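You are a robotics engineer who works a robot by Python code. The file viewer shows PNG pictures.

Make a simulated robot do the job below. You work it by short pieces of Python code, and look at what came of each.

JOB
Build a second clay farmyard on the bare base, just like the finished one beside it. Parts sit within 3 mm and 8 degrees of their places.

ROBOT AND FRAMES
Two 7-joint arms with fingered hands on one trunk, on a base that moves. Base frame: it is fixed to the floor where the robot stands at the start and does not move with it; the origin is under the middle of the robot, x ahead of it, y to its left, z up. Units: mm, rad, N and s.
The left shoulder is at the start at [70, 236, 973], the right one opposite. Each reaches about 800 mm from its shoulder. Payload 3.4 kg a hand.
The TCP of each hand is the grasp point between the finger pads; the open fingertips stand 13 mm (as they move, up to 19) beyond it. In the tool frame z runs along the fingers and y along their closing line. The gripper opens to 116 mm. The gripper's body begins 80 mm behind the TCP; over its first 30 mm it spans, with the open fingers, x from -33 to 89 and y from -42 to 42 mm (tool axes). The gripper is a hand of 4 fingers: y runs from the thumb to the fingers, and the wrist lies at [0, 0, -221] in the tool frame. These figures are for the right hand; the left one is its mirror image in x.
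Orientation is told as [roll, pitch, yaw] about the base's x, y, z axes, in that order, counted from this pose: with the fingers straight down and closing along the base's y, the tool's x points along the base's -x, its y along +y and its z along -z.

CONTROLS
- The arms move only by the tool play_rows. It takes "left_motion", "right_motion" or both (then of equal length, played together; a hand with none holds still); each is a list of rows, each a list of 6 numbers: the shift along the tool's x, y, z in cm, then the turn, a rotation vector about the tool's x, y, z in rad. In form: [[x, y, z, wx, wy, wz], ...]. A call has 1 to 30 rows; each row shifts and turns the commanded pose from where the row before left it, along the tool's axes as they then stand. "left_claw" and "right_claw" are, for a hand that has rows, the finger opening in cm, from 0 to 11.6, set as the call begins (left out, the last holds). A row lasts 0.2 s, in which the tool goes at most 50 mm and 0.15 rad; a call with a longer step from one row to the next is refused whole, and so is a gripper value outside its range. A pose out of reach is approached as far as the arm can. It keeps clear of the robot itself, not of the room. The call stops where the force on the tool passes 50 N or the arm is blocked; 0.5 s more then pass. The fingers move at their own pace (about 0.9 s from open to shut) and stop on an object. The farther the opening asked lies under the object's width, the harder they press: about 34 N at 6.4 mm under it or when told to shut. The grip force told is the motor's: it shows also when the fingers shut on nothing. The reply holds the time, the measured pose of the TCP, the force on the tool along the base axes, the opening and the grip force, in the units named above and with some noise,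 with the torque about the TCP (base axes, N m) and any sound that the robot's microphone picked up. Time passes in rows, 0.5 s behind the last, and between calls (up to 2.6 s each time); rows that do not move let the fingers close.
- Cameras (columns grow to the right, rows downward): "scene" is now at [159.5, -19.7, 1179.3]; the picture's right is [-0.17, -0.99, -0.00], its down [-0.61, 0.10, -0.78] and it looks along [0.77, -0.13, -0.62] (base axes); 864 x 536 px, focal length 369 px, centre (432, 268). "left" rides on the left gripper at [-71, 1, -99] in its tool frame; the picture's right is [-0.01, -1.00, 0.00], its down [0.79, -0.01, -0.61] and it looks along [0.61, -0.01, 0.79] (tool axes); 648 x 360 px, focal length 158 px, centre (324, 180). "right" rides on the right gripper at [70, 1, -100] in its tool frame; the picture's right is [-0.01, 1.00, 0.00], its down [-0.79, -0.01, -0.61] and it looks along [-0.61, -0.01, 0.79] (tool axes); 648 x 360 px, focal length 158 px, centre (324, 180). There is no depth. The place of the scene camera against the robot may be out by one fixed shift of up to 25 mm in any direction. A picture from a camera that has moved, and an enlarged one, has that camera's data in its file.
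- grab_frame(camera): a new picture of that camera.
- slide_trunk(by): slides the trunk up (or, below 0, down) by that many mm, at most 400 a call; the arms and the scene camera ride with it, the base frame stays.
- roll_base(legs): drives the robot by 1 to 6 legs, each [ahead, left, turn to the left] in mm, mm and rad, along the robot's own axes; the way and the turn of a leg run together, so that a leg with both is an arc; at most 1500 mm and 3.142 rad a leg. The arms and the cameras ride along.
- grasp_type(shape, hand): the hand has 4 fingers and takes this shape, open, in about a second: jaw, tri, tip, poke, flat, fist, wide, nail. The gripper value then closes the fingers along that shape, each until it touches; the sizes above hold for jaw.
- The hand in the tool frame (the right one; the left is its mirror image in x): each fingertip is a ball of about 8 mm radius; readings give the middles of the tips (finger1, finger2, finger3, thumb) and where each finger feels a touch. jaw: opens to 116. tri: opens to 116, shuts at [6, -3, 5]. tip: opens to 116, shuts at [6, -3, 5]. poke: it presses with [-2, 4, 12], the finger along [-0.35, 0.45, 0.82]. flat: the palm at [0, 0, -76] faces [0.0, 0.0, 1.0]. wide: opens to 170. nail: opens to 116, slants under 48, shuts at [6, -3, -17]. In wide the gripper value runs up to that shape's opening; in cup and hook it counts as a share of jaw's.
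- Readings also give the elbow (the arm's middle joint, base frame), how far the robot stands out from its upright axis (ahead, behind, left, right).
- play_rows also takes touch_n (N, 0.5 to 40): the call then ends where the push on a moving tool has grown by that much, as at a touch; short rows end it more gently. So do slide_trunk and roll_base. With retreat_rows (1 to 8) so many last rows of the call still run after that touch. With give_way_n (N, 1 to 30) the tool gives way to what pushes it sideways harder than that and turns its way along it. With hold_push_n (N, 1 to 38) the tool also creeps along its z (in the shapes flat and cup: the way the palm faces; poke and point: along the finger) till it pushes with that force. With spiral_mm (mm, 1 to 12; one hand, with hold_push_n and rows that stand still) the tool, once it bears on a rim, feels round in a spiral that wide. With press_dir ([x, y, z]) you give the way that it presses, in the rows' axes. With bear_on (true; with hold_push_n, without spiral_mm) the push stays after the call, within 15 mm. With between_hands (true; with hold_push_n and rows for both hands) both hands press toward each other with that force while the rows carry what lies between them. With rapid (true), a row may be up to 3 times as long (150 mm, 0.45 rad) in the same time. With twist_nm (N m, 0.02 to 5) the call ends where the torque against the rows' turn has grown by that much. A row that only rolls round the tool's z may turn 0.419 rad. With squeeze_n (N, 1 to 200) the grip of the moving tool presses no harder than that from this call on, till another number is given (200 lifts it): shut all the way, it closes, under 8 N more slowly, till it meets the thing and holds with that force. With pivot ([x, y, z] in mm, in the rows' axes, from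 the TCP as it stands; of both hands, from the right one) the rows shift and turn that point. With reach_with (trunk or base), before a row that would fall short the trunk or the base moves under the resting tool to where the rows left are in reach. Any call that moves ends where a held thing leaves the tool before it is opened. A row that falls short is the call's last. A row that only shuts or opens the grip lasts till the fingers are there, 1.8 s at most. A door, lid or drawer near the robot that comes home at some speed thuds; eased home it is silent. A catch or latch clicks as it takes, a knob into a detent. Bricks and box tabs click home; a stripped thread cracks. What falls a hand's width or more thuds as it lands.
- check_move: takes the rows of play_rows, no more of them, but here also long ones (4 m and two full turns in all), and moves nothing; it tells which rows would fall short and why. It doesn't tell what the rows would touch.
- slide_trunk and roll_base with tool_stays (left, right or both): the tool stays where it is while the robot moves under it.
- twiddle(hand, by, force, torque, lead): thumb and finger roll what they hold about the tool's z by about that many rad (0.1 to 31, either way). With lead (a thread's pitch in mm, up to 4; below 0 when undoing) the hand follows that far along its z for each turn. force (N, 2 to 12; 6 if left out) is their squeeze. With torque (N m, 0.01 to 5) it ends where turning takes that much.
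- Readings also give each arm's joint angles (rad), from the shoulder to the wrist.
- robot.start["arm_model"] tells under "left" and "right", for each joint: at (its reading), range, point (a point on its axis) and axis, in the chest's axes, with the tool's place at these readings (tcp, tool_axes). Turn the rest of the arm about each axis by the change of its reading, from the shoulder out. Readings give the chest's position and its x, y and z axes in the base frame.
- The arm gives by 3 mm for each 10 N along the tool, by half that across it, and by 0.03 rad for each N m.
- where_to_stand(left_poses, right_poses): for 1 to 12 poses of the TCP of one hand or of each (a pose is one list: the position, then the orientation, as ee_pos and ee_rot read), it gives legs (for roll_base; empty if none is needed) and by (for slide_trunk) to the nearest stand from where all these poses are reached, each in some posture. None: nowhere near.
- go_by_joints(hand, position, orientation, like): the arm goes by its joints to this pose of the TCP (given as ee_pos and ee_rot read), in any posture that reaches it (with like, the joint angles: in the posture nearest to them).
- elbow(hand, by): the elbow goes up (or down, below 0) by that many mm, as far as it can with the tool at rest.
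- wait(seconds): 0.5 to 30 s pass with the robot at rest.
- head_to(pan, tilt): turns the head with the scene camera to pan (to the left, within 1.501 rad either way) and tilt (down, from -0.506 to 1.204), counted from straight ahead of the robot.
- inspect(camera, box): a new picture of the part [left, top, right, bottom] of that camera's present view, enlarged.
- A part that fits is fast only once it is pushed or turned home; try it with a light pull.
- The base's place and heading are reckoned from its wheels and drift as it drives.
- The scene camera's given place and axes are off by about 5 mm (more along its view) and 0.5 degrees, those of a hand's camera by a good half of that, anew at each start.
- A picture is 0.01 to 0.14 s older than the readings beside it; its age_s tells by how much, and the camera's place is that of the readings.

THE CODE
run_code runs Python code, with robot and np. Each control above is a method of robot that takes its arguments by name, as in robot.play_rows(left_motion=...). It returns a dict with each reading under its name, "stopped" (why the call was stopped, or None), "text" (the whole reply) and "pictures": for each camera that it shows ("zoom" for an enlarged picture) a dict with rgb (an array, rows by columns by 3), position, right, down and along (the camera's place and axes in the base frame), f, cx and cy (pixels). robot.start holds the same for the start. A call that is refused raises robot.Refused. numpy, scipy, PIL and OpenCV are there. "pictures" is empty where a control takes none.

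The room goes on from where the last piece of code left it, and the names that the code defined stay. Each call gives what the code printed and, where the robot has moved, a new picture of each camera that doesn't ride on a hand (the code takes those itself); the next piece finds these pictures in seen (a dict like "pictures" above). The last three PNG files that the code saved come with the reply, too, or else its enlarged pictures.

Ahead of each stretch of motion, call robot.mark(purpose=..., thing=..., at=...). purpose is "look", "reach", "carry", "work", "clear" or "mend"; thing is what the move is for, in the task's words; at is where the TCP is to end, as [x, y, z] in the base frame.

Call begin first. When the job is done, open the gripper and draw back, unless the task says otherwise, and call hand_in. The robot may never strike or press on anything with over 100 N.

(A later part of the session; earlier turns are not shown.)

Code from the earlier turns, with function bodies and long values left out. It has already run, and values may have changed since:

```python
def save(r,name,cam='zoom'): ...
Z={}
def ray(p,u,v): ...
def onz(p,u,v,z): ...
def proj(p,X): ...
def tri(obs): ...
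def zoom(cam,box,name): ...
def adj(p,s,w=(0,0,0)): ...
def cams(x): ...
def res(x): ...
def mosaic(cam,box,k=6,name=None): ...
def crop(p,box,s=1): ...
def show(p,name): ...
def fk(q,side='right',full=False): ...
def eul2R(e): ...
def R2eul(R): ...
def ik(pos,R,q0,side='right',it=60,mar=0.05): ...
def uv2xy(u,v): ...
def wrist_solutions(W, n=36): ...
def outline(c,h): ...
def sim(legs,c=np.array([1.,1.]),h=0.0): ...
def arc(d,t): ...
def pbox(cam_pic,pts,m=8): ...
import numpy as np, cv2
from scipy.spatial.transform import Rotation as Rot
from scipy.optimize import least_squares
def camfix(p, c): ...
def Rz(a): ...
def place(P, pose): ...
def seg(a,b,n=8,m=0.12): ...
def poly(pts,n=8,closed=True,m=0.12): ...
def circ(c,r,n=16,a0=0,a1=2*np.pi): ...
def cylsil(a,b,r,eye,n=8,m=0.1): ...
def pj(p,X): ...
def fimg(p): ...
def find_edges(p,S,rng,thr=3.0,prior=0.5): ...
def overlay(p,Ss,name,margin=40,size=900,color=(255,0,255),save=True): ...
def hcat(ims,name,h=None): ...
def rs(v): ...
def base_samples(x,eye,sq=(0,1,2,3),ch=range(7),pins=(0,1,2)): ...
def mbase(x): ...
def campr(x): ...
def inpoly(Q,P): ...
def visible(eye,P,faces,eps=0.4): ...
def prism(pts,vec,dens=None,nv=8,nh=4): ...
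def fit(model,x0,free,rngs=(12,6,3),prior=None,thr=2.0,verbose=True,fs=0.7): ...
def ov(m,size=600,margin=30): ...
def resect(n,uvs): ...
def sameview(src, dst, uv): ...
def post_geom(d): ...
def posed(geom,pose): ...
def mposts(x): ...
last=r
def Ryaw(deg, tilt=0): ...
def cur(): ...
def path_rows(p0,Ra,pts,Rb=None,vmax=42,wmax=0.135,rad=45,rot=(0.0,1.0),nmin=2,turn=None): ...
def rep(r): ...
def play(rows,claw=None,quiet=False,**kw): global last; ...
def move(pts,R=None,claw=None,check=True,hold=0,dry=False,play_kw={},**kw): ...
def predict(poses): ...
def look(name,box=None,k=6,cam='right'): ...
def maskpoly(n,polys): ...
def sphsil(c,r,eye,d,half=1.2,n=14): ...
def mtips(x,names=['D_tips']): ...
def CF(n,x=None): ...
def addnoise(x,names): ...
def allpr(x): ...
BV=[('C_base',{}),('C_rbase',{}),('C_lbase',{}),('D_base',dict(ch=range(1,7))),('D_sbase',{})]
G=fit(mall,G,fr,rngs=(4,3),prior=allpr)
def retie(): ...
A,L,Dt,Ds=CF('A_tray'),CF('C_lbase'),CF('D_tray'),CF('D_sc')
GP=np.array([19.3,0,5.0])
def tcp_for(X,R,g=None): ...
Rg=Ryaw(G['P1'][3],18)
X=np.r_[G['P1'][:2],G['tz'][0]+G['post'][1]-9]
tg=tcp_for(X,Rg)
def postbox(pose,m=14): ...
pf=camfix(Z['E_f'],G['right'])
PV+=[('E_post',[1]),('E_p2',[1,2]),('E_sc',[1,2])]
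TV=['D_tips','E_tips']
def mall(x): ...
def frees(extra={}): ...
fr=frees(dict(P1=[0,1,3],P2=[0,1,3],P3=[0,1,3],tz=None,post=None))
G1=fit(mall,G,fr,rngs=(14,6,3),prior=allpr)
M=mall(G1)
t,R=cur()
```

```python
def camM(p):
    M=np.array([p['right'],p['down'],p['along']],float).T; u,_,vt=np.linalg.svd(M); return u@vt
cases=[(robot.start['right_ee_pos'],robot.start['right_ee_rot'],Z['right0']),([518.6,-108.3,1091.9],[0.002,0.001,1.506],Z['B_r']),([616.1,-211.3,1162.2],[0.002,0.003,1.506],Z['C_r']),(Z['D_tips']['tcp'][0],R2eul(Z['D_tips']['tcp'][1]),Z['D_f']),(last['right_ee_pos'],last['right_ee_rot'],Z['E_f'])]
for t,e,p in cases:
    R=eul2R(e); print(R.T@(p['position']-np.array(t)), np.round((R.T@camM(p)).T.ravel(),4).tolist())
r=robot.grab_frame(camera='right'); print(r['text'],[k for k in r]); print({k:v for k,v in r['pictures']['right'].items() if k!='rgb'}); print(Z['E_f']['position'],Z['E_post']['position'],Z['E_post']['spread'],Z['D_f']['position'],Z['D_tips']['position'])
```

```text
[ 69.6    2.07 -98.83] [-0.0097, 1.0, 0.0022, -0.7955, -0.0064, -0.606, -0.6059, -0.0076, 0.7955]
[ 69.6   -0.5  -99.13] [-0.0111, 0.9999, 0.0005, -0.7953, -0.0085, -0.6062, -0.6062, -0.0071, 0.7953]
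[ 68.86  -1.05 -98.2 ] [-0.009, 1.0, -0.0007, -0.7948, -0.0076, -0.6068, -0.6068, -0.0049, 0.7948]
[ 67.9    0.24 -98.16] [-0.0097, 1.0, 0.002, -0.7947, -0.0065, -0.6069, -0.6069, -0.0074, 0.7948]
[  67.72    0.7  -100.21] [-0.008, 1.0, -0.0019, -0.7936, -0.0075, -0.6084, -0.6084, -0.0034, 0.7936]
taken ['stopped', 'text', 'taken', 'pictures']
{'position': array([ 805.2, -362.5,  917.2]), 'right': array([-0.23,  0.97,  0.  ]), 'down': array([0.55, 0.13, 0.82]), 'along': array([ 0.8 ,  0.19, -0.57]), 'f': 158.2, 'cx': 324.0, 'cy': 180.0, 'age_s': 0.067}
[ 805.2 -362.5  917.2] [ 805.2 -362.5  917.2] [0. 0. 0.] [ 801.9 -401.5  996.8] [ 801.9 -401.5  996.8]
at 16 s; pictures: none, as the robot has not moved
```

```python
Rm=Rot.from_matrix([eul2R(e).T@camM(p) for t,e,p in cases]).mean().as_matrix(); tm=np.array([70,1,-100.])
def tool_of(p,noise=None):
    if noise is not None: p=camfix(p,noise)
    R=camM(p)@Rm.T; return np.array(p['position'])-R@tm,R
def tool_true(n,x=None):
    x=x or G; return tool_of(Z[n],x.get('n_right_'+n.split('_')[0]))
for n in TV: Z[n]['tcp']=tool_of(Z[n])
def allpr(x): return np.concatenate([campr(x),x['tip'][1:3]/0.5]+[x[k]/[1,1,1,1,1,1] for k in x if k.startswith('n_')])
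G=G1; G['right'][:3]=[-1,0.5,-1]
T1=fit(lambda x:mtips(x,TV),G,dict(right=[0,1,2],tip=[0,1,2]),rngs=(20,10,5,3),prior=lambda x:np.r_[x['right'][:3]/2,x['tip'][1:3]/0.5]); print(T1['right'],T1['tip'])
G['right']=T1['right']; G['tip']=T1['tip']
G1=fit(mall,G,fr,rngs=(20,10,5,3),prior=allpr)
for k in fr: print(k,G1[k])
for n,rd in [('C_rbase',cases[2][0]),('D_base',cases[3][0]),('E_post',cases[4][0])]:
    t,R=tool_true(n,G1); print(n,'true',t,np.degrees(R2eul(R)),'reading',np.array(rd),'cam-derived',tool_of(Z[n])[0])
print('post in tool',R.T@(np.r_[G1['P1'][:2],G1['tz'][0]+G1['post'][1]-9]-t))
M=mall(G1); hcat([ov(M[-2],500),ov(M[-1],500)],'a')
```

```text
fit: ['43/56 0.64', '30/56 0.93']
[-2.32  2.25 -0.99  1.99  3.78  1.37] [7.91 0.31 0.13 0.  ]
fit: ['210/212 0.07', '210/212 0.07', '212/212 0.10', '194/197 0.09', '210/212 0.06', '49/63 0.44', '147/167 0.17', '43/75 0.59', '189/204 0.25', '106/143 0.24', '36/39 0.40', '74/79 0.29', '107/143 0.22', '43/56 0.70', '31/56 0.90']
bp [774.8  -53.94 774.68 -70.72]
right [-2.11  2.27 -0.84  2.79  2.16  1.7 ]
scene [-12.25  16.13   1.12   1.27  -0.44   0.57]
left [ 0.32  4.1   0.68  0.18  5.57 -5.19]
tip [7.91 0.31 0.27 0.  ]
P1 [ 882.1  -343.41  763.     14.19]
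P2 [ 857.95 -363.78  763.    -57.87]
P3 [ 787.68 -406.91  763.   -132.14]
tz [770.04]
post [17.87 69.54  7.33  4.99]
n_scene_C [ 0.05  0.01 -0.38  0.09 -0.13 -0.07]
n_right_C [ 0.55  0.44  0.56 -0.28  0.18  0.01]
n_left_C [ 0.08  1.03  0.17  0.01  0.35 -0.32]
n_right_D [ 0.11  0.25 -0.31 -0.22  0.74  0.29]
n_scene_D [ 0.12  0.07  0.13  0.01 -0.13 -0.08]
n_right_E [-0.08 -0.21  0.84  0.65 -0.98  0.55]
n_scene_E [-0.23 -0.02  0.25 -0.06  0.24  0.17]
C_rbase true [ 617.55 -209.54 1160.22] [ 0.19  0.16 86.32] reading [ 616.1 -211.3 1162.2] cam-derived [ 618.07 -210.29 1160.38]
D_base true [ 861.49 -365.08  897.07] [ 0.01  0.1  32.14] reading [ 859.3 -365.6  898.5] cam-derived [ 861.57 -365.27  896.66]
E_post true [ 900.83 -339.79  843.39] [ -0.08 -18.18  14.07] reading [ 898.1 -340.3  843. ] cam-derived [ 900.27 -339.72  844.1 ]
post in tool [22.09  1.06  6.23]
at 16 s; pictures: a.png
```

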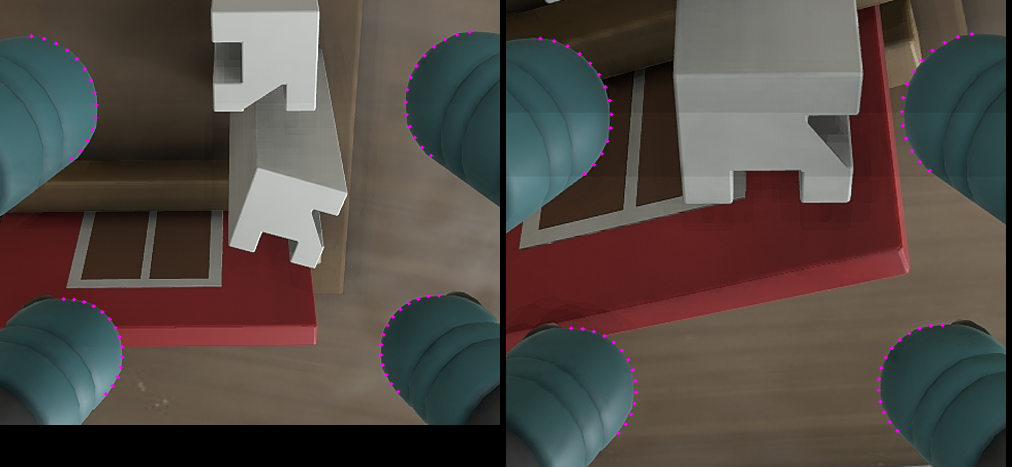

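```python
G=G1
def grab():
    global NOW
    p=robot.grab_frame(camera='right')['pictures']['right']; p['cam']='right'; NOW=p; return p
def cur(): return tool_of(NOW)
def play(rows,claw=None,quiet=False,**kw):
    global last
    if claw is not None: kw['right_claw']=claw/10
    r=robot.play_rows(right_motion=rows,**kw); last=r; grab()
    if not quiet: rep(r); t,R=cur(); print('   cam-tcp',t,np.degrees(R2eul(R)))
    return r
def shift(d,w=(0,0,0),n=1,hold=0,claw=None,about=None,**kw):
    # d: shift in base axes (mm), w: turn in base axes (deg), about: base point to turn round
    t,R=cur(); W=Rot.from_rotvec(np.radians(w)); rows=[]; p,Rp=t,R; a=t if about is None else np.array(about)
    for i in range(1,n+1):
        Wi=Rot.from_rotvec(np.radians(w)*i/n).as_matrix(); q=a+Wi@(t-a)+np.array(d,float)*i/n; Rq=Wi@R
        rows.append([float(v) for v in np.r_[Rp.T@(q-p)/10,Rot.from_matrix(Rp.T@Rq).as_rotvec()]]); p,Rp=q,Rq
    return play(rows+[[0.]*6]*hold,claw,**kw)
ZR=[[0.]*6]
grab(); t,R=cur(); print(t)
shift(R@[2.9,1.06,1.0])
play(ZR,claw=0,squeeze_n=20)
mosaic('right',[262,20,388,205],name='F_post'); show(Z['F_post'],'a')
```

```text
[ 900.27 -339.72  844.1 ]
t 16.3 stop: None | pos [895.0, -339.5, 841.5] rpy [ -0.17 -18.22  14.15] F [0.0, 0.2, -0.4] T [-0.02, 0.02, -0.03] gap 30.0 grip 0.1
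   q [0.922, 2.367, -1.323, 1.967, -1.51, 1.002, 2.553] elbow [672.3, -596.3, 1156.3] chest z 1043.6
    right_fingertips: [[19.3, 23.0, 5.2], [-18.5, 23.5, 4.7], [-19.3, -23.0, 4.2], [19.2, -23.2, 4.1]]
    right joints allow a turn about the tool's z of: [0.524, -5.411]
   cam-tcp [ 898.22 -338.92  841.63] [ -0.07 -18.3   13.99]
t 17.7 stop: None | pos [895.1, -339.7, 841.3] rpy [ -0.17 -18.11  14.15] F [0.6, 0.1, 0.3] T [0.0, 0.01, -0.04] gap 9.9 grip 12.8
   q [0.922, 2.367, -1.323, 1.967, -1.508, 1.002, 2.553] elbow [672.3, -596.3, 1156.3] chest z 1043.6
    right_mean force: [0.05, -0.11, 0.39]
    right_fingertips: [[19.4, 18.1, 5.2], [-19.0, 7.7, 5.1], [-19.3, -6.8, 4.8], [19.2, -16.2, 5.1]]
    right_touch: [[20.2, 10.3, 3.7], -, -, [18.8, -7.4, 4.0]]
    right joints allow a turn about the tool's z of: [0.524, -5.411]
   cam-tcp [ 898.37 -339.08  841.45] [ -0.08 -18.25  13.98]
at 18 s; pictures: scene, a.png
```

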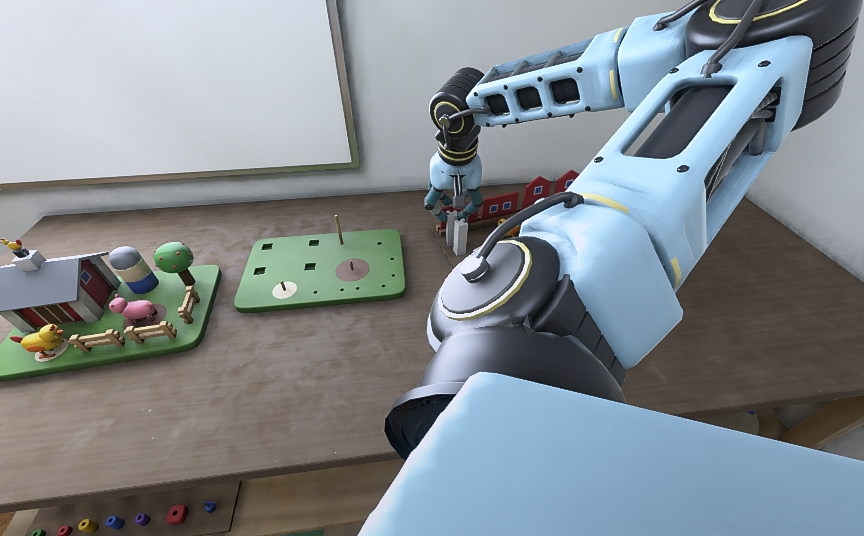

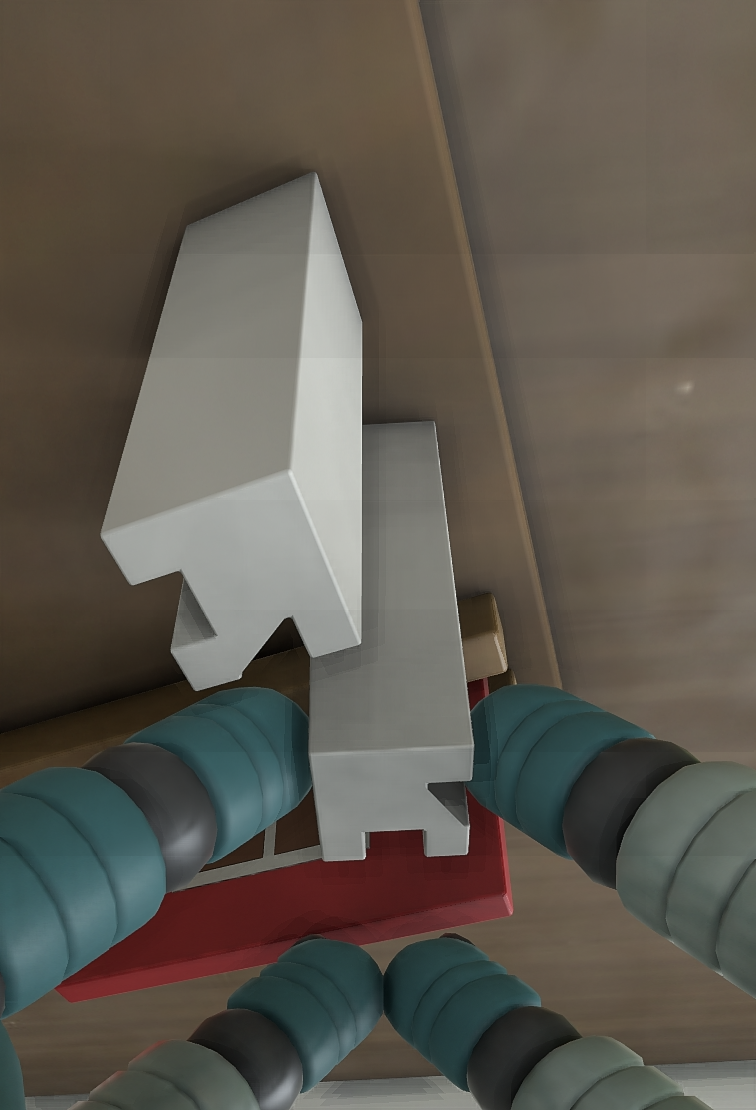

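```python
lib4=r'''
def p2T(pose):
    R=Rz(np.radians(pose[3]))
    if len(pose)>4: R=R@Rot.from_rotvec(np.radians([pose[4],pose[5],0])).as_matrix()
    T=np.eye(4); T[:3,:3]=R; T[:3,3]=pose[:3]; return T
def T2p(T):
    z=T[:3,2]; ax=np.cross([0,0,1.],z); s=np.linalg.norm(ax); w=ax/s*np.arctan2(s,z[2]) if s>1e-9 else np.zeros(3)
    Ry=Rot.from_rotvec(-w).as_matrix()@T[:3,:3]; y=np.arctan2(Ry[1,0],Ry[0,0]); wl=Rz(y).T@w
    return np.r_[T[:3,3],np.degrees([y,wl[0],wl[1]])]
def tT(t,R): T=np.eye(4); T[:3,:3]=R; T[:3,3]=t; return T
def teal(n,d=7):
    im=cv2.GaussianBlur(Z[n]['rgb'].astype(np.float32),(0,0),1.5); R_,G_,B_=im[...,0],im[...,1],im[...,2]
    m=((G_>R_*1.25+2)&(B_>R_*1.25+2)&(B_>G_*0.88)&(B_<G_*1.3)).astype(np.uint8); m=cv2.morphologyEx(m,cv2.MORPH_OPEN,np.ones((5,5),np.uint8))
    Z[n]['mask']=cv2.dilate(m,np.ones((2*d+1,2*d+1),np.uint8))>0
def onbase(a,b,z=0,yaw=0): return np.r_[place([a,b,z],G['bp']),G['bp'][3]+yaw,0,0]
def inbase(pose):
    p=T2p(np.linalg.inv(p2T(G['bp']))@p2T(pose)); return p
def objm(geom,pose,p,extra=[]):
    T=p2T(pose); e=T[:3,:3].T@(p['position']-T[:3,3]); S,F=geom(e)
    return (p,S@T[:3,:3].T+T[:3,3],lambda:[f@T[:3,:3].T+T[:3,3] for f in F]+(extra() if callable(extra) else extra))
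def fixed(g): return lambda e:g
def bbox(geom,pose,m=4):
    S=np.concatenate([geom(np.array(e,float))[0][:,0] for e in[(300,0,200),(0,300,200)]]); lo,hi=S.min(0)-m,S.max(0)+m
    return place([[x,y,z] for x in(lo[0],hi[0]) for y in(lo[1],hi[1]) for z in(lo[2],hi[2])],pose)
def shot(name,pts,cam='right',m=3):
    p=NOW if cam=='right' else robot.grab_frame(camera=cam)['pictures'][cam]
    q=camfix(p,G[cam]); pts=np.array(pts); pts=pts[(pts-q['position'])@q['along']>15]
    mosaic(cam,pbox(q,pts,m),name=name); teal(name); addnoise(G,[name]); return Z[name]
def carry_to(pose,H,via,**kw):
    Tt=p2T(pose)@np.linalg.inv(H); t,R=cur(); dy=kw.pop('turn',None)
    return move([np.array(v,float) for v in via(t,Tt[:3,3])]+[Tt[:3,3]],Tt[:3,:3],turn=dy,**kw)
'''
open('lib4.py','w').write(lib4); exec(lib4)
gpost=fixed(post_geom(G['post']))
teal('F_post'); addnoise(G,['F_post'])
def m(x):
    p=CF('F_post',x); o2=objm(gpost,np.r_[x['P2'][:2],x['tz'],x['P2'][3]],p); return [objm(gpost,x['o'],p,o2[2]),o2]
x=dict(G,o=np.r_[G['P1'][:2],G['tz'],G['P1'][3],0,0]); x=fit(m,x,dict(o=None,n_right_F=None),rngs=(12,6,3),prior=lambda x:np.r_[x['n_right_F'],(x['o'][2]-G['tz'])/0.3,x['o'][4:]/1])
print(x['o'],x['n_right_F']); G['n_right_F']=x['n_right_F']
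H=np.linalg.inv(tT(*tool_true('F_post')))@p2T(x['o']); print(H)
tgt=onbase(44,34,6,180); Tt=p2T(tgt)@np.linalg.inv(H); print(Tt[:3,3])
via=lambda a,b:[[a[0],a[1],a[2]+92],[b[0],b[1],a[2]+92]]
ps=carry_to(tgt,H,via,rad=35,rot=(0.15,0.85),dry=True); predict(ps)
Ti=np.array([(tT(*p)@H)[:3,3] for p in ps]); print(np.round(Ti))
hcat([ov(k,500) for k in m(x)],'a')
```

```text
fit: ['34/37 0.36', '60/66 0.32']
[ 881.81 -344.17  770.42   16.17   -1.06    0.1 ] [-0.78 -0.28 -0.19  0.44  0.19 -0.15]
[[-0.95  0.04 -0.31 38.25]
 [ 0.04  1.    0.02 -0.1 ]
 [ 0.31  0.   -0.95 62.01]
 [ 0.    0.    0.    1.  ]]
[817.54 -67.79 851.55]
18 every row is in reach
right fingertips at the last pose, as now bent (base frame): [[802.0, -91.0, 842.0], [802.0, -53.0, 854.0], [815.0, -49.0, 854.0], [834.0, -81.0, 842.0]]
predicted q [ 0.75  1.45 -0.6   1.33 -1.52  1.44  1.04] err 0.1 0.0
[[ 882. -343.  779.]
 [ 882. -343.  803.]
 [ 882. -343.  839.]
 [ 879. -332.  858.]
 [ 873. -311.  863.]
 [ 867. -289.  863.]
 [ 861. -267.  863.]
 [ 856. -245.  863.]
 [ 851. -223.  863.]
 [ 845. -200.  863.]
 [ 840. -178.  863.]
 [ 836. -155.  863.]
 [ 831. -131.  863.]
 [ 826. -108.  862.]
 [ 822.  -89.  848.]
 [ 821.  -84.  814.]
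 [ 821.  -84.  789.]
 [ 821.  -84.  781.]]
at 18 s; pictures: scene, a.png
```

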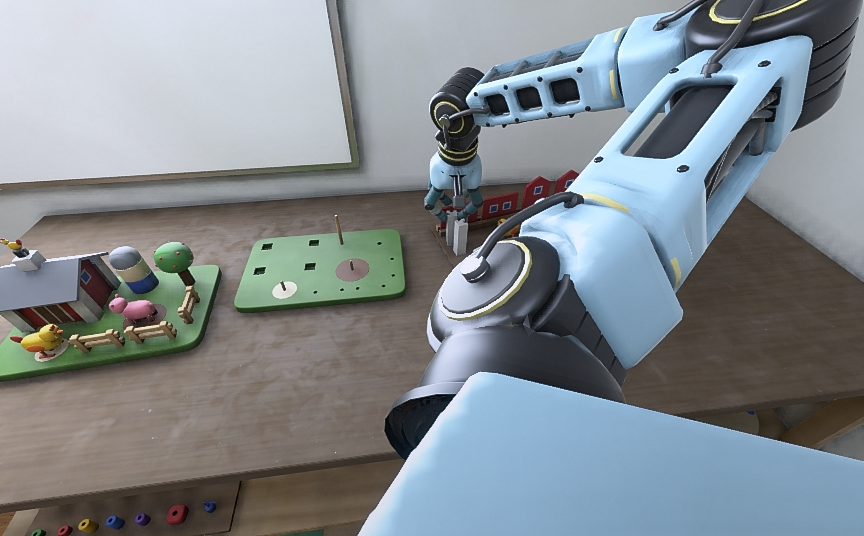

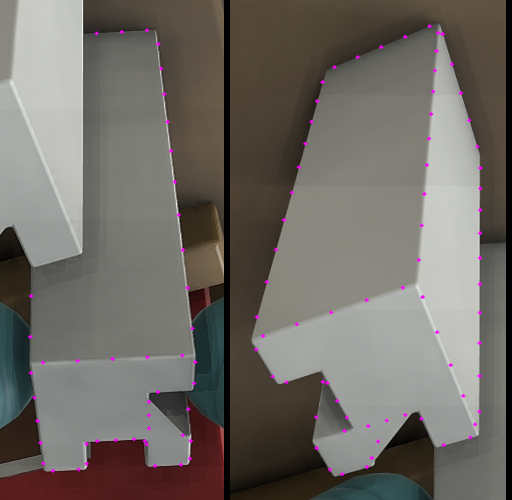

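```python
tgt=onbase(44,34,7,180)
robot.mark(purpose='carry',thing='barn corner post',at=[float(v) for v in (p2T(onbase(44,34,-10,180))@np.linalg.inv(H))[:3,3]])
r=carry_to(tgt,H,via,rad=35,rot=(0.15,0.85),vmax=38,hold=1)
BASEPTS=lambda a0=-56,a1=200,b0=-108,b1=46:place([[a,b,0] for a in(a0,a1) for b in(b0,b1)],G['bp'])
o=T2p(tT(*cur())@H)
shot('G_h',np.r_[bbox(gpost,o),BASEPTS(-56,104,-46,46)]); shot('G_s',np.r_[bbox(gpost,o),BASEPTS()],'scene')
show(crop(Z['G_h'],[0,0,3000,3000],0.7),'a'); show(Z['G_s'],'b'); show(crop(NOW,[0,0,648,360],1.5),'c')
```

```text
t 22.0 stop: None | pos [813.7, -71.0, 853.8] rpy [  1.15 -17.99 106.57] F [-0.3, 0.5, -0.1] T [0.01, 0.0, 0.02] gap 9.6 grip 19.9
   q [0.745, 1.491, -0.613, 1.382, -1.491, 1.422, 1.068] elbow [743.1, -423.5, 1029.8] chest z 1043.8
    right_fingertips: [[19.2, 14.0, 4.4], [-19.0, 4.3, 2.5], [-18.8, -4.9, 3.4], [18.6, -12.4, 2.8]]
    right_touch: [[19.1, 10.3, 4.0], -, -, [19.2, -6.9, 3.8]]
    right joints allow a turn about the tool's z of: [1.92, -4.014]
   cam-tcp [816.04 -67.32 852.63] [  1.13 -18.   106.52]
at 22 s; pictures: scene, a.png, b.png, c.png
```

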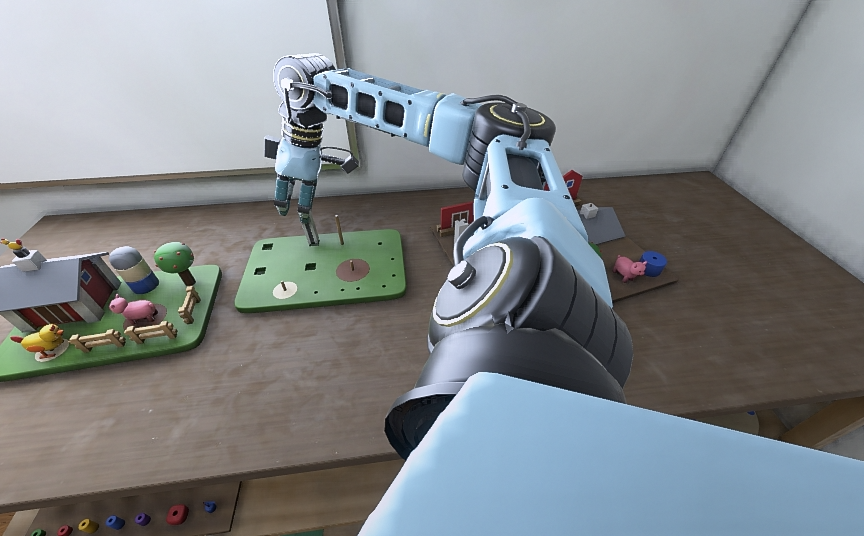

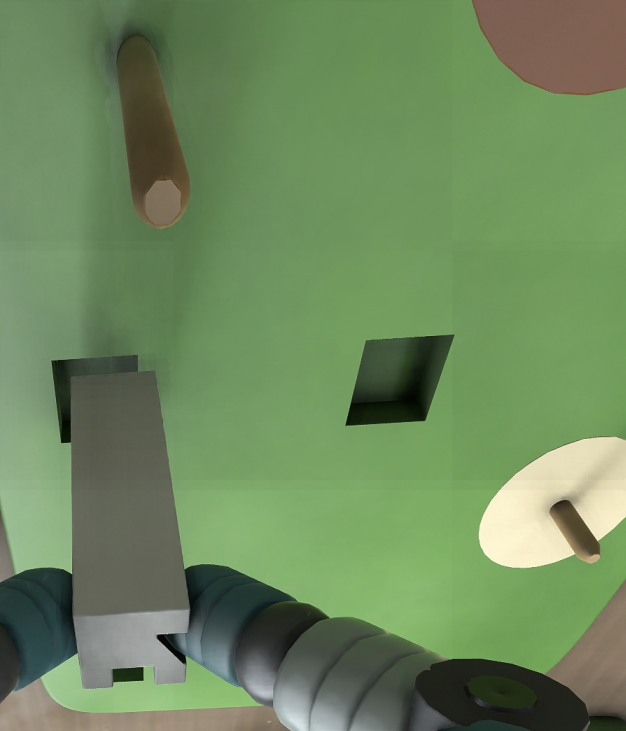

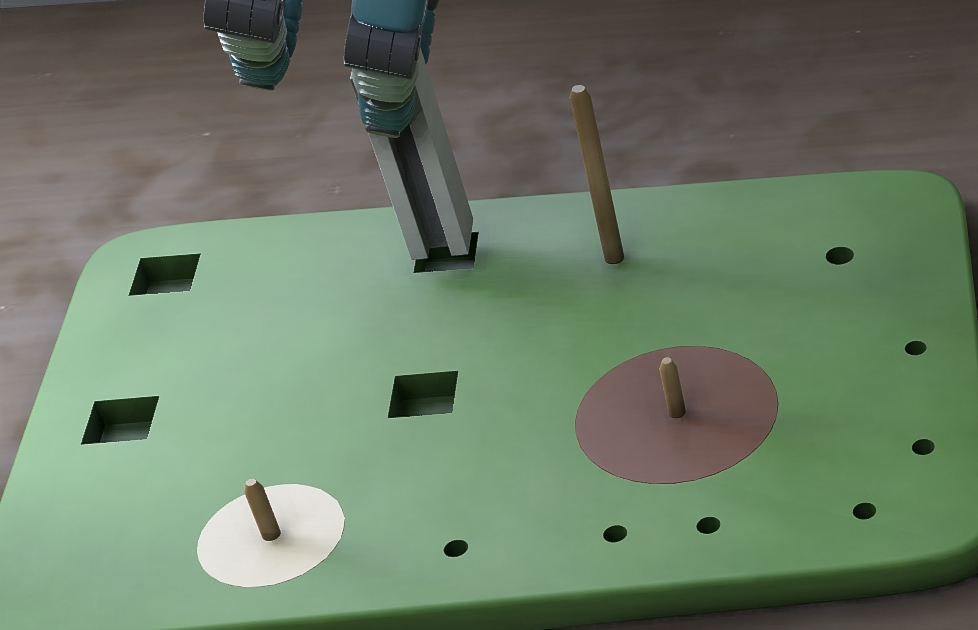

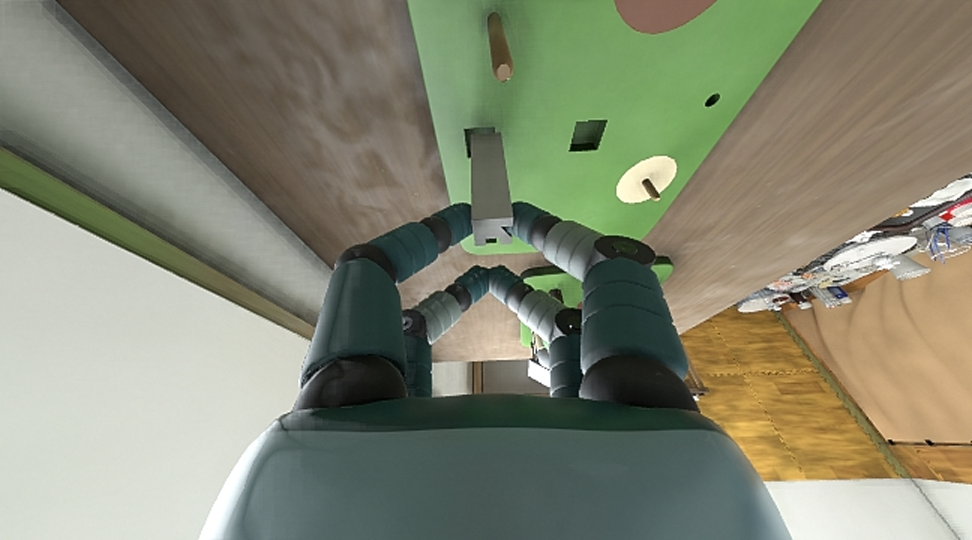

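```python
def basem(n,x,occ=None,**kw):
    p=CF(n,x); return (p,base_samples(x,p['position'],**kw),occ)
def nk(n): return 'n_'+Z[n]['cam']+'_'+n.split('_')[0]
def fit_hover(names,geom,o0,extra=None,rngs=(20,10,5,3),tiltp=3,img='a',free=range(6),bkw={},movebase=False,size=520):
    global G
    def m(x,which=3):
        out=[]
        for n in names:
            p=CF(n,x); ex=[objm(g,place_rel(pp,x),p) for g,pp in (extra or [])]; exf=lambda ex=ex:sum([e[2]() for e in ex],[])
            om=objm(geom,x['o'],p,exf)
            if which&1: out.append(basem(n,x,om[2],**bkw)); out+= [(e[0],e[1],om[2]) for e in ex] if which&4 else []
            if which&2: out.append(om)
        return out
    ks=[nk(n) for n in names]; x=dict(G,o=np.array(o0,float)); pri=lambda x:np.concatenate([x[k] for k in ks])
    x=fit(lambda x:m(x,1),x,{k:None for k in ks},rngs=(20,8,3),prior=pri)
    x=fit(lambda x:m(x,2),x,dict(o=list(free)),rngs=rngs,prior=lambda x:np.r_[(x['o'][:3]-o0[:3])/5,(x['o'][3]-o0[3])/10,(x['o'][4:]-o0[4:])/tiltp])
    for k in ks: G[k]=x[k]
    print('noise',[x[k] for k in ks],'sd',x['_sd']); print('part on base',inbase(x['o']))
    if img: hcat([ov(k,size) for k in m(x,2)],img)
    return x['o']
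def place_rel(pp,x): return T2p(p2T(x['bp'])@p2T(pp))
oG=fit_hover(['G_h','G_s'],gpost,o)
```

```text
fit: ['59/68 0.28', '198/204 0.07']
fit: ['13/15 0.31', '53/76 0.47']
noise [array([ 2.89,  0.16,  0.53,  0.01,  0.76, -0.16]), array([ 0.07,  0.18,  0.17,  0.05, -0.33, -0.1 ])] sd [0.16 0.09 0.1  0.4  0.2  0.08]
part on base [  44.52   31.91    7.21 -179.57    0.4     2.29]
at 22 s; pictures: a.png
```

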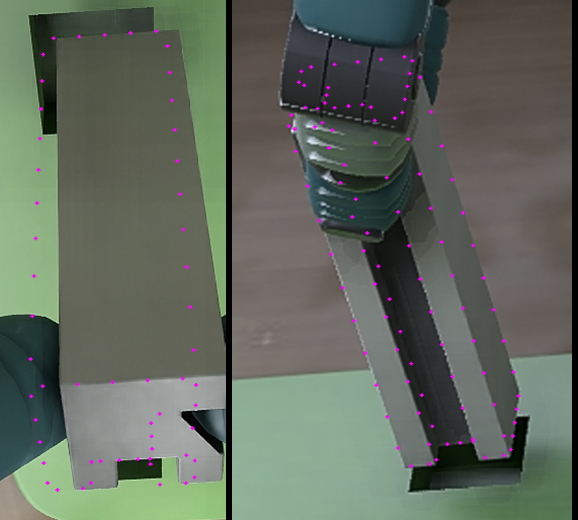

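```python
def fit_hover(names,geom,H,extra=None,rngs=(20,10,5,3),tiltp=3,img='a',free=range(6),bkw={},size=520,o0=None,useextra=False):
    global G
    def m(x,which=3):
        out=[]
        for n in names:
            p=CF(n,x); ex=[objm(g,place_rel(pp,x),p) for g,pp in (extra or [])]; exf=lambda ex=ex:sum([e[2]() for e in ex],[])
            om=objm(geom,x['o'],p,exf)
            if which&1:
                out.append(basem(n,x,om[2],**bkw))
                if useextra: out+=[(e[0],e[1],om[2]) for e in ex]
            if which&2: out.append(om)
        return out
    ks=[nk(n) for n in names]; x=dict(G,o=T2p(tT(*tool_true(names[0]))@H) if o0 is None else o0); pri=lambda x:np.concatenate([x[k]/[2,2,2,1,1,1] for k in ks])
    x=fit(lambda x:m(x,1),x,{k:None for k in ks},rngs=(24,10,3),prior=pri)
    for k in ks: G[k]=x[k]
    o0=T2p(tT(*tool_true(names[0]))@H) if o0 is None else o0; x['o']=o0.copy()
    x=fit(lambda x:m(x,2),x,dict(o=list(free)),rngs=rngs,prior=lambda x:np.r_[(x['o'][:3]-o0[:3])/3,(x['o'][3]-o0[3])/10,(x['o'][4:]-o0[4:])/tiltp])
    print('noise',[x[k] for k in ks],'sd',x['_sd']); print('expected',inbase(o0)); print('part on base',inbase(x['o']))
    if img: hcat([ov(k,size) for k in m(x,2)],img)
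    return x['o']
oG=fit_hover(['G_h','G_s'],gpost,H)
```

```text
fit: ['65/74 0.24', '196/202 0.07']
fit: ['40/48 0.21', '58/77 0.28']
noise [array([ 2.92,  0.17,  0.52,  0.08,  0.63, -0.24]), array([ 0.08,  0.21,  0.19,  0.09, -0.35, -0.09])] sd [0.08 0.05 0.07 0.23 0.09 0.08]
expected [ 42.72  29.6    7.07 179.83   0.1    0.27]
part on base [  44.99   30.11    8.29 -179.88   -0.89    1.8 ]
at 22 s; pictures: a.png
```

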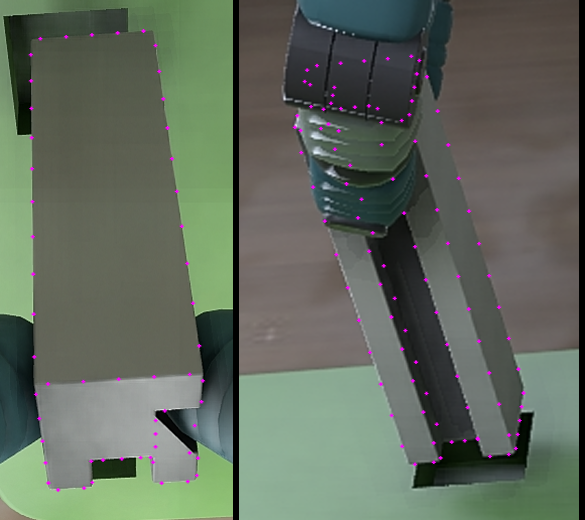

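```python
def mall2(x):
    out=mall(x)
    for n in ['G_h','G_s']:
        p=CF(n,x); om=objm(gpost,x['oG'],p); out+=[basem(n,x,om[2]),om]
    p=CF('F_post',x); out.append(objm(gpost,np.r_[x['P2'][:2],x['tz'],x['P2'][3]],p))
    return out
fr=frees(dict(P1=[0,1,3],P2=[0,1,3],P3=[0,1,3],tz=None,oG=None))
G1=fit(mall2,dict(G,oG=oG),fr,rngs=(4,3),prior=allpr)
for k in fr: print(k,G1[k])
print(inbase(G1['oG']), T2p(np.linalg.inv(p2T(G1['bp']))@p2T(G1['oG'])))
hcat([ov(mall2(G1)[-5],400)],'a')
```

```text
fit: ['210/212 0.07', '210/212 0.08', '212/212 0.10', '194/197 0.10', '211/212 0.06', '49/63 0.43', '147/167 0.16', '43/74 0.56', '189/204 0.25', '106/143 0.23', '36/39 0.39', '74/79 0.31', '108/143 0.22', '42/56 0.64', '30/56 0.92', '63/72 0.25', '41/48 0.21', '196/202 0.06', '58/77 0.25', '59/66 0.22']
bp [775.64 -53.65 774.56 -70.76]
right [-2.06  2.21 -0.67  2.75  1.75  1.94]
scene [-12.67  15.79   1.78   1.29  -0.09   1.03]
left [ 0.97  3.67  0.46  0.29  5.24 -4.69]
tip [7.91 0.3  0.35 0.  ]
P1 [ 882.74 -343.18  763.     14.15]
P2 [ 858.58 -363.54  763.    -57.95]
P3 [ 788.26 -406.62  763.   -132.18]
tz [769.92]
oG [818.89 -86.21 782.87 109.38  -0.9    1.82]
n_scene_C [ 0.03 -0.03 -0.43  0.08 -0.03 -0.03]
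n_right_C [ 0.03  0.66  0.77 -0.42 -0.11  0.06]
n_left_C [ 0.24  0.92  0.11  0.02  0.33 -0.29]
n_right_D [-0.01  0.75  0.   -0.23  0.69  0.61]
n_scene_D [ 0.09  0.04  0.09  0.02 -0.03 -0.05]
n_right_E [-0.01  0.12  1.29  0.64 -1.16  0.72]
n_scene_E [-0.21 -0.04  0.2  -0.05  0.28  0.16]
n_right_F [-0.68  0.08  0.11  0.02  0.05 -0.16]
n_right_G [ 2.06  0.19  0.39  0.06  0.44 -0.13]
n_scene_G [ 0.03  0.1   0.15 -0.02 -0.22 -0.05]
[  45.02   30.97    8.19 -179.91   -0.9     1.82] [  45.     30.11    8.31 -179.87   -0.9     1.82]
at 22 s; pictures: a.png
```

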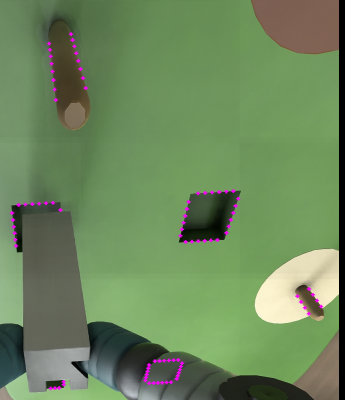

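```python
G=G1; oG=G['oG']
def rows_to(Ttool,o,tgts,step=8):
    # rows that take the held part from pose o through the poses tgts (list); Ttool is the tool's pose in the same frame as o
    Hh=np.linalg.inv(Ttool)@p2T(o); rows=[]; Ta=Ttool; To=p2T(o)
    for tg in tgts:
        Tb=p2T(tg); w=Rot.from_matrix(Tb[:3,:3]@To[:3,:3].T).as_rotvec(); d=Tb[:3,3]-To[:3,3]
        n=max(1,int(np.ceil(max(np.linalg.norm(d)/step,np.linalg.norm(w)/0.06))))
        for i in range(1,n+1):
            Tn=tT(To[:3,3]+d*i/n,Rot.from_rotvec(w*i/n).as_matrix()@To[:3,:3])@np.linalg.inv(Hh); D=np.linalg.inv(Ta)@Tn
            rows.append([float(v) for v in np.r_[D[:3,3]/10,Rot.from_matrix(D[:3,:3]).as_rotvec()]]); Ta=Tn
        To=Tb
    return rows
Tt=tT(*tool_true('G_h')); H=np.linalg.inv(Tt)@p2T(oG)
play(rows_to(Tt,oG,[onbase(44,34,3,180)],step=4)+ZR)
o=T2p(tT(*cur())@H)
shot('H_h',np.r_[bbox(gpost,o),BASEPTS(-56,104,-46,46)]); shot('H_s',np.r_[bbox(gpost,o),BASEPTS()],'scene'); G['n_right_H']=G['n_right_G'].copy()
oH=fit_hover(['H_h','H_s'],gpost,H,rngs=(8,4,3))
```

```text
t 22.9 stop: None | pos [819.3, -67.8, 848.6] rpy [  2.01 -20.17 106.34] F [0.0, -0.6, 0.3] T [0.01, -0.02, 0.0] gap 9.6 grip 19.8
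   q [0.723, 1.504, -0.616, 1.351, -1.435, 1.377, 1.023] elbow [741.4, -430.2, 1033.6] chest z 1043.8
    right_fingertips: [[19.2, 14.0, 4.4], [-19.0, 4.3, 2.5], [-18.8, -4.9, 3.4], [18.6, -12.4, 2.8]]
    right_touch: [[19.1, 11.2, 4.4], -, -, [19.0, -7.1, 3.5]]
    right joints allow a turn about the tool's z of: [1.92, -4.014]
   cam-tcp [820.61 -67.21 848.01] [  2.   -20.06 106.37]
fit: ['57/60 0.26', '195/201 0.06']
fit: ['37/47 0.29', '63/76 0.20']
noise [array([ 0.78,  0.7 ,  0.24, -0.27, -0.58,  0.34]), array([ 0.25,  0.12,  0.12,  0.09, -0.31,  0.04])] sd [0.08 0.06 0.07 0.23 0.08 0.08]
expected [  43.71   35.03    3.59 -179.8    -0.19   -0.3 ]
part on base [  43.89   34.95    3.81 -179.79   -0.08   -0.46]
at 23 s; pictures: scene, a.png
```

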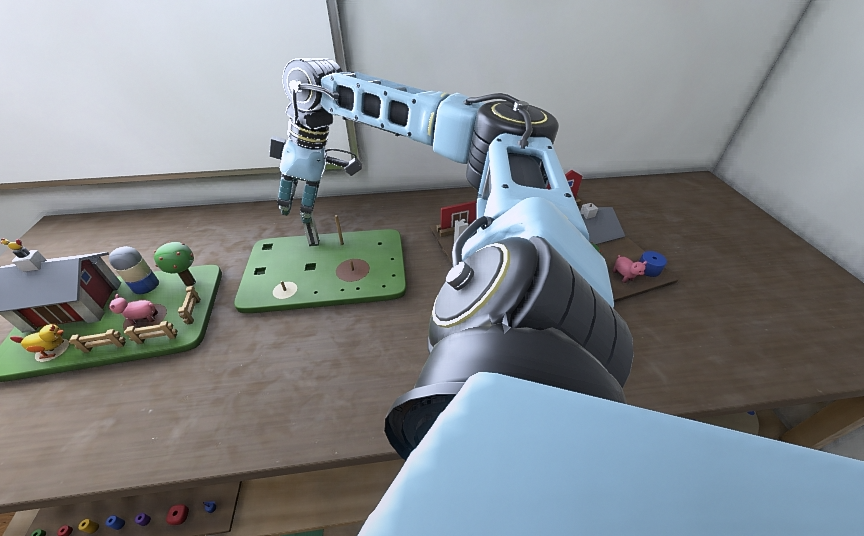

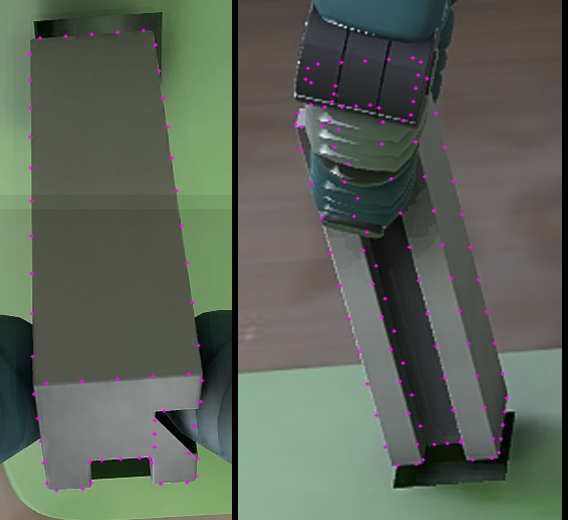

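```python
Tt=tT(*tool_true('H_h')); H=np.linalg.inv(Tt)@p2T(oH)
rows=rows_to(Tt,oH,[onbase(44,34,2.5,180),onbase(44,34,-12,180)],step=2.1); print(len(rows))
r=play(rows,touch_n=3)
o=T2p(tT(*cur())@H)
shot('I_h',np.r_[bbox(gpost,o),BASEPTS(-56,104,-46,46)]); shot('I_s',np.r_[bbox(gpost,o),BASEPTS()],'scene')
def top_plate(): return [place([[-60,-115,0],[210,-115,0],[210,50,0],[-60,50,0]],G['bp'])]
oI=fit_hover(['I_h','I_s'],gpost,H,rngs=(8,4,3))
```

```text
8
t 25.2 stop: stopped in row 8 (right hand): the force on the tool changed by as much as was asked; the commanded pose now lies on the row's line, as far along as the tool got | pos [817.6, -68.7, 836.8] rpy [  2.12 -19.48 106.23] F [-0.3, -0.4, 0.8] T [-0.03, -0.01, -0.02] gap 9.6 grip 19.9
   q [0.702, 1.497, -0.628, 1.349, -1.438, 1.353, 1.021] elbow [746.0, -424.7, 1028.7] chest z 1043.8
    right_fingertips: [[19.2, 14.0, 4.4], [-19.0, 4.3, 2.5], [-18.8, -4.9, 3.4], [18.6, -12.4, 2.8]]
    right_touch: [[18.9, 10.5, 4.2], -, -, [19.0, -8.4, 2.3]]
    right joints allow a turn about the tool's z of: [1.92, -4.014]
    stopped in row 8 (right hand): the force on the tool changed by as much as was asked; the commanded pose now lies on the row's line, as far along as the tool got
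   cam-tcp [820.37 -67.69 834.22] [  2.06 -19.55 106.26]
fit: ['71/84 0.30', '189/196 0.05']
fit: ['32/40 0.29', '48/66 0.29']
noise [array([0.78, 1.36, 0.62, 0.63, 0.62, 0.34]), array([ 0.11,  0.08,  0.07,  0.09, -0.19, -0.02])] sd [0.1  0.1  0.09 0.25 0.1  0.14]
expected [  44.31   34.31   -9.55 -179.82    0.05    0.09]
part on base [  43.97   34.38   -9.57 -179.71    0.11    0.  ]
at 25 s; pictures: scene, a.png
```

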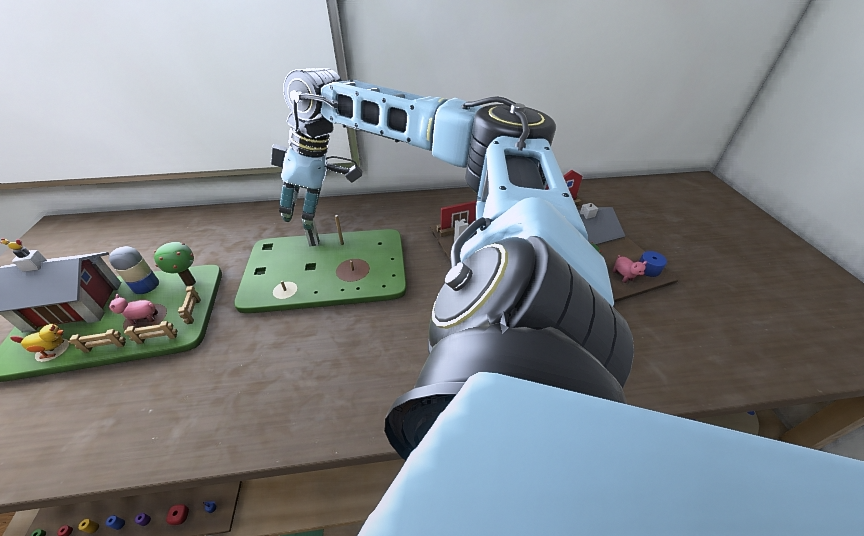

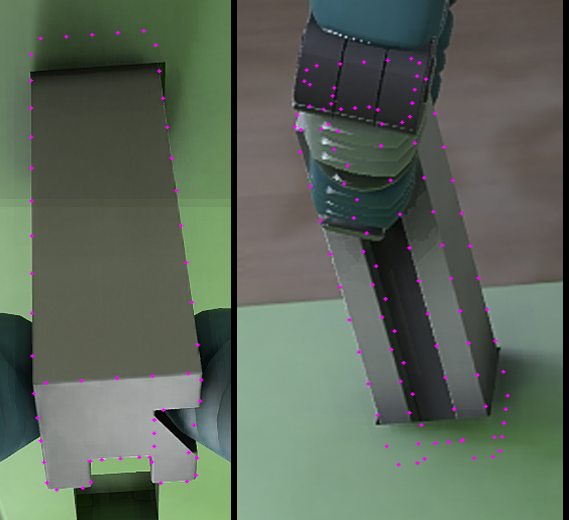

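```python
def mdepth(x):
    out=[]
    for n in ['G_h','C_base']:
        p=CF(n,x); w=G['sq'][2]; S,F=prism([(44+u*w,-34+v*w,0) for u,v in[(-1,-1),(1,-1),(1,1),(-1,1)]],(0,0,-x['d'][0]),nv=0,nh=6); S=S[24:]
        out.append((p,place(S,x['bp']),[place(f,x['bp']) for f in F[2:]]+[place([(44+u*w,-34+v*w,0),(44+v*w,-34-u*w,0),(44+v*40,-34-u*40,0),(44+u*40,-34+v*40,0)],x['bp']) for u,v in[(-1,-1),(1,-1),(1,1),(-1,1)]]))
    return out
x=fit(mdepth,dict(G,d=[10]),dict(d=None),rngs=(8,4),thr=0.7); print('depth',x['d'])
def down_dir(): return [float(v) for v in cur()[1].T@[0,0,-1.]]
robot.mark(purpose='work',thing='press the barn corner post home',at=[float(v) for v in cur()[0]])
r=play(ZR*3,hold_push_n=12,press_dir=down_dir())
hcat([ov(k,400) for k in mdepth(x)],'a')
```

```text
fit: ['5/9 0.31', '7/7 0.18']
depth [9.83]
t 26.1 stop: None | pos [818.5, -69.2, 834.7] rpy [  2.01 -19.54 106.23] F [0.7, 0.6, 9.7] T [-0.19, -0.04, -0.02] gap 9.7 grip 19.6
   q [0.7, 1.492, -0.63, 1.344, -1.442, 1.349, 1.018] elbow [741.5, -425.4, 1027.5] chest z 1044.0
    right_mean force: [0.19, 0.29, 6.77]
    right_fingertips: [[19.2, 14.0, 4.4], [-19.0, 4.3, 2.5], [-18.8, -4.9, 3.4], [17.8, -12.2, 2.8]]
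    right_touch: [[18.8, 10.4, 3.8], -, -, [19.8, -8.4, 3.2]]
    right joints allow a turn about the tool's z of: [1.92, -4.014]
   cam-tcp [819.03 -66.83 833.91] [  2.   -19.55 106.22]
at 26 s; pictures: scene, a.png
```

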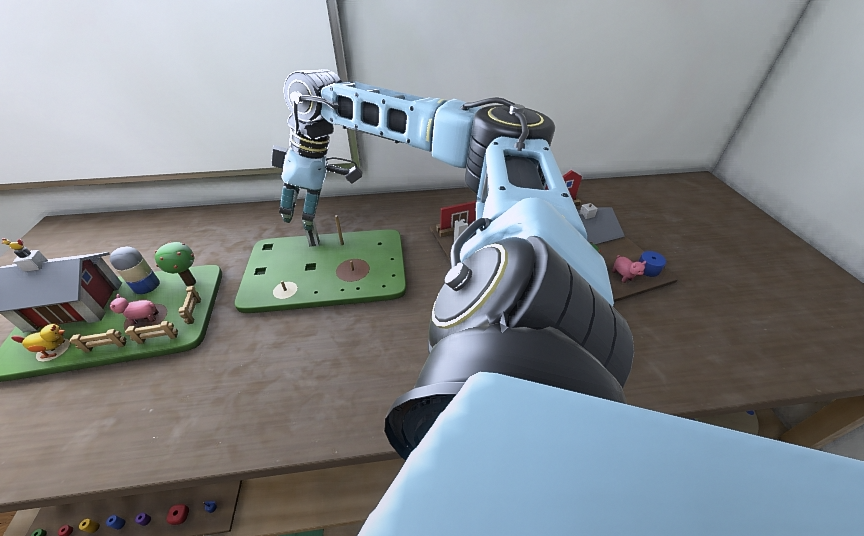

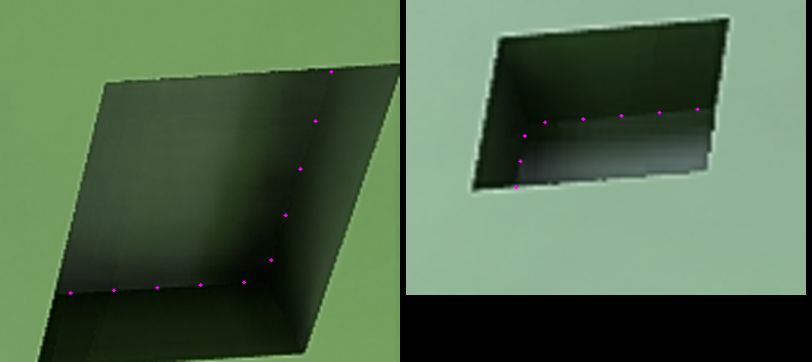

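```python
r=shift([0,0,4.5],n=2,hold=2)
o=T2p(tT(*cur())@H)
shot('J_h',np.r_[bbox(gpost,o),BASEPTS(-56,104,-46,46)]); shot('J_s',np.r_[bbox(gpost,o),BASEPTS()],'scene')
oJ=fit_hover(['J_h','J_s'],gpost,H,rngs=(12,6,3),size=400)
```

```text
t 27.1 stop: None | pos [817.4, -69.0, 835.9] rpy [  2.18 -19.37 106.28] F [-0.1, -0.7, 3.1] T [-0.1, 0.03, -0.07] gap 9.6 grip 20.2
   q [0.707, 1.487, -0.627, 1.339, -1.447, 1.361, 1.019] elbow [740.6, -425.6, 1026.5] chest z 1043.8
    right_mean force: [-0.16, -0.49, 3.81]
    right_fingertips: [[19.2, 14.0, 4.4], [-19.0, 4.3, 2.5], [-18.8, -4.9, 3.4], [18.9, -12.1, 2.9]]
    right_touch: [[19.7, 9.5, 4.1], -, -, [19.0, -8.1, 3.1]]
    right joints allow a turn about the tool's z of: [1.92, -4.014]
   cam-tcp [820.43 -66.01 834.5 ] [  2.11 -19.37 106.22]
fit: ['78/91 0.26', '195/201 0.06']
fit: ['33/41 0.38', '48/64 0.28']
noise [array([ 0.95,  0.27, -0.03,  0.15,  0.12, -0.36]), array([ 0.19,  0.12,  0.13,  0.18, -0.32, -0.04])] sd [0.1  0.1  0.09 0.25 0.1  0.14]
expected [  44.03   34.72   -9.73 -179.85    0.05    0.25]
part on base [  43.9    34.32   -9.49 -179.73    0.59    0.29]
at 27 s; pictures: scene, a.png
```

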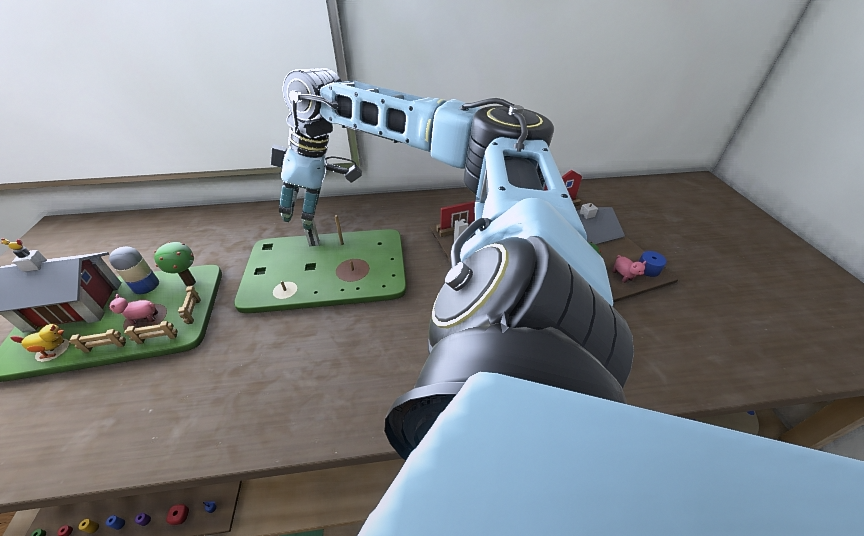

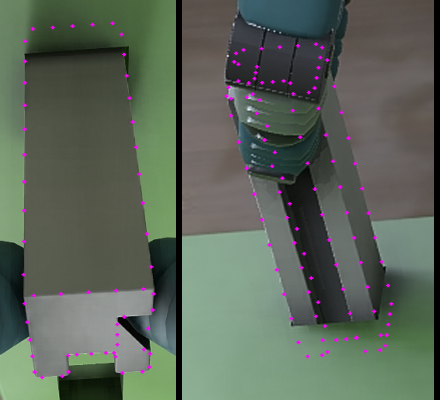

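```python
r=shift([0,0,5],n=2,hold=2)
o=T2p(tT(*cur())@H)
shot('J_h',np.r_[bbox(gpost,o),BASEPTS(-56,104,-46,46)]); shot('J_s',np.r_[bbox(gpost,o),BASEPTS()],'scene')
oJ=fit_hover(['J_h','J_s'],gpost,H,rngs=(12,6,3),size=400)
```

```text
t 28.0 stop: None | pos [818.2, -66.2, 840.0] rpy [  2.23 -19.54 106.23] F [-0.5, 0.1, 0.4] T [0.02, 0.0, 0.0] gap 9.6 grip 19.6
   q [0.716, 1.485, -0.621, 1.339, -1.45, 1.372, 1.021] elbow [742.2, -426.4, 1026.9] chest z 1043.8
    right_mean force: [-0.49, 0.14, -0.63]
    right_fingertips: [[19.2, 14.0, 4.4], [-19.0, 4.3, 2.5], [-18.8, -4.9, 3.4], [18.9, -12.1, 2.9]]
    right_touch: [[19.2, 10.1, 3.5], -, -, [19.4, -8.1, 3.7]]
    right joints allow a turn about the tool's z of: [1.92, -4.014]
   cam-tcp [821.23 -65.19 838.89] [  2.2  -19.48 106.16]
fit: ['68/73 0.23', '193/200 0.06']
fit: ['29/43 0.40', '48/72 0.34']
noise [array([ 1.42,  0.15,  0.14, -0.4 ,  0.33, -1.2 ]), array([ 0.19,  0.18,  0.08,  0.21, -0.28, -0.03])] sd [0.1  0.1  0.09 0.25 0.1  0.14]
expected [  43.21   35.2    -5.49 -179.84    0.1     0.1 ]
part on base [  43.58   34.37   -5.55 -179.93    1.08    0.59]
at 28 s; pictures: scene, a.png
```

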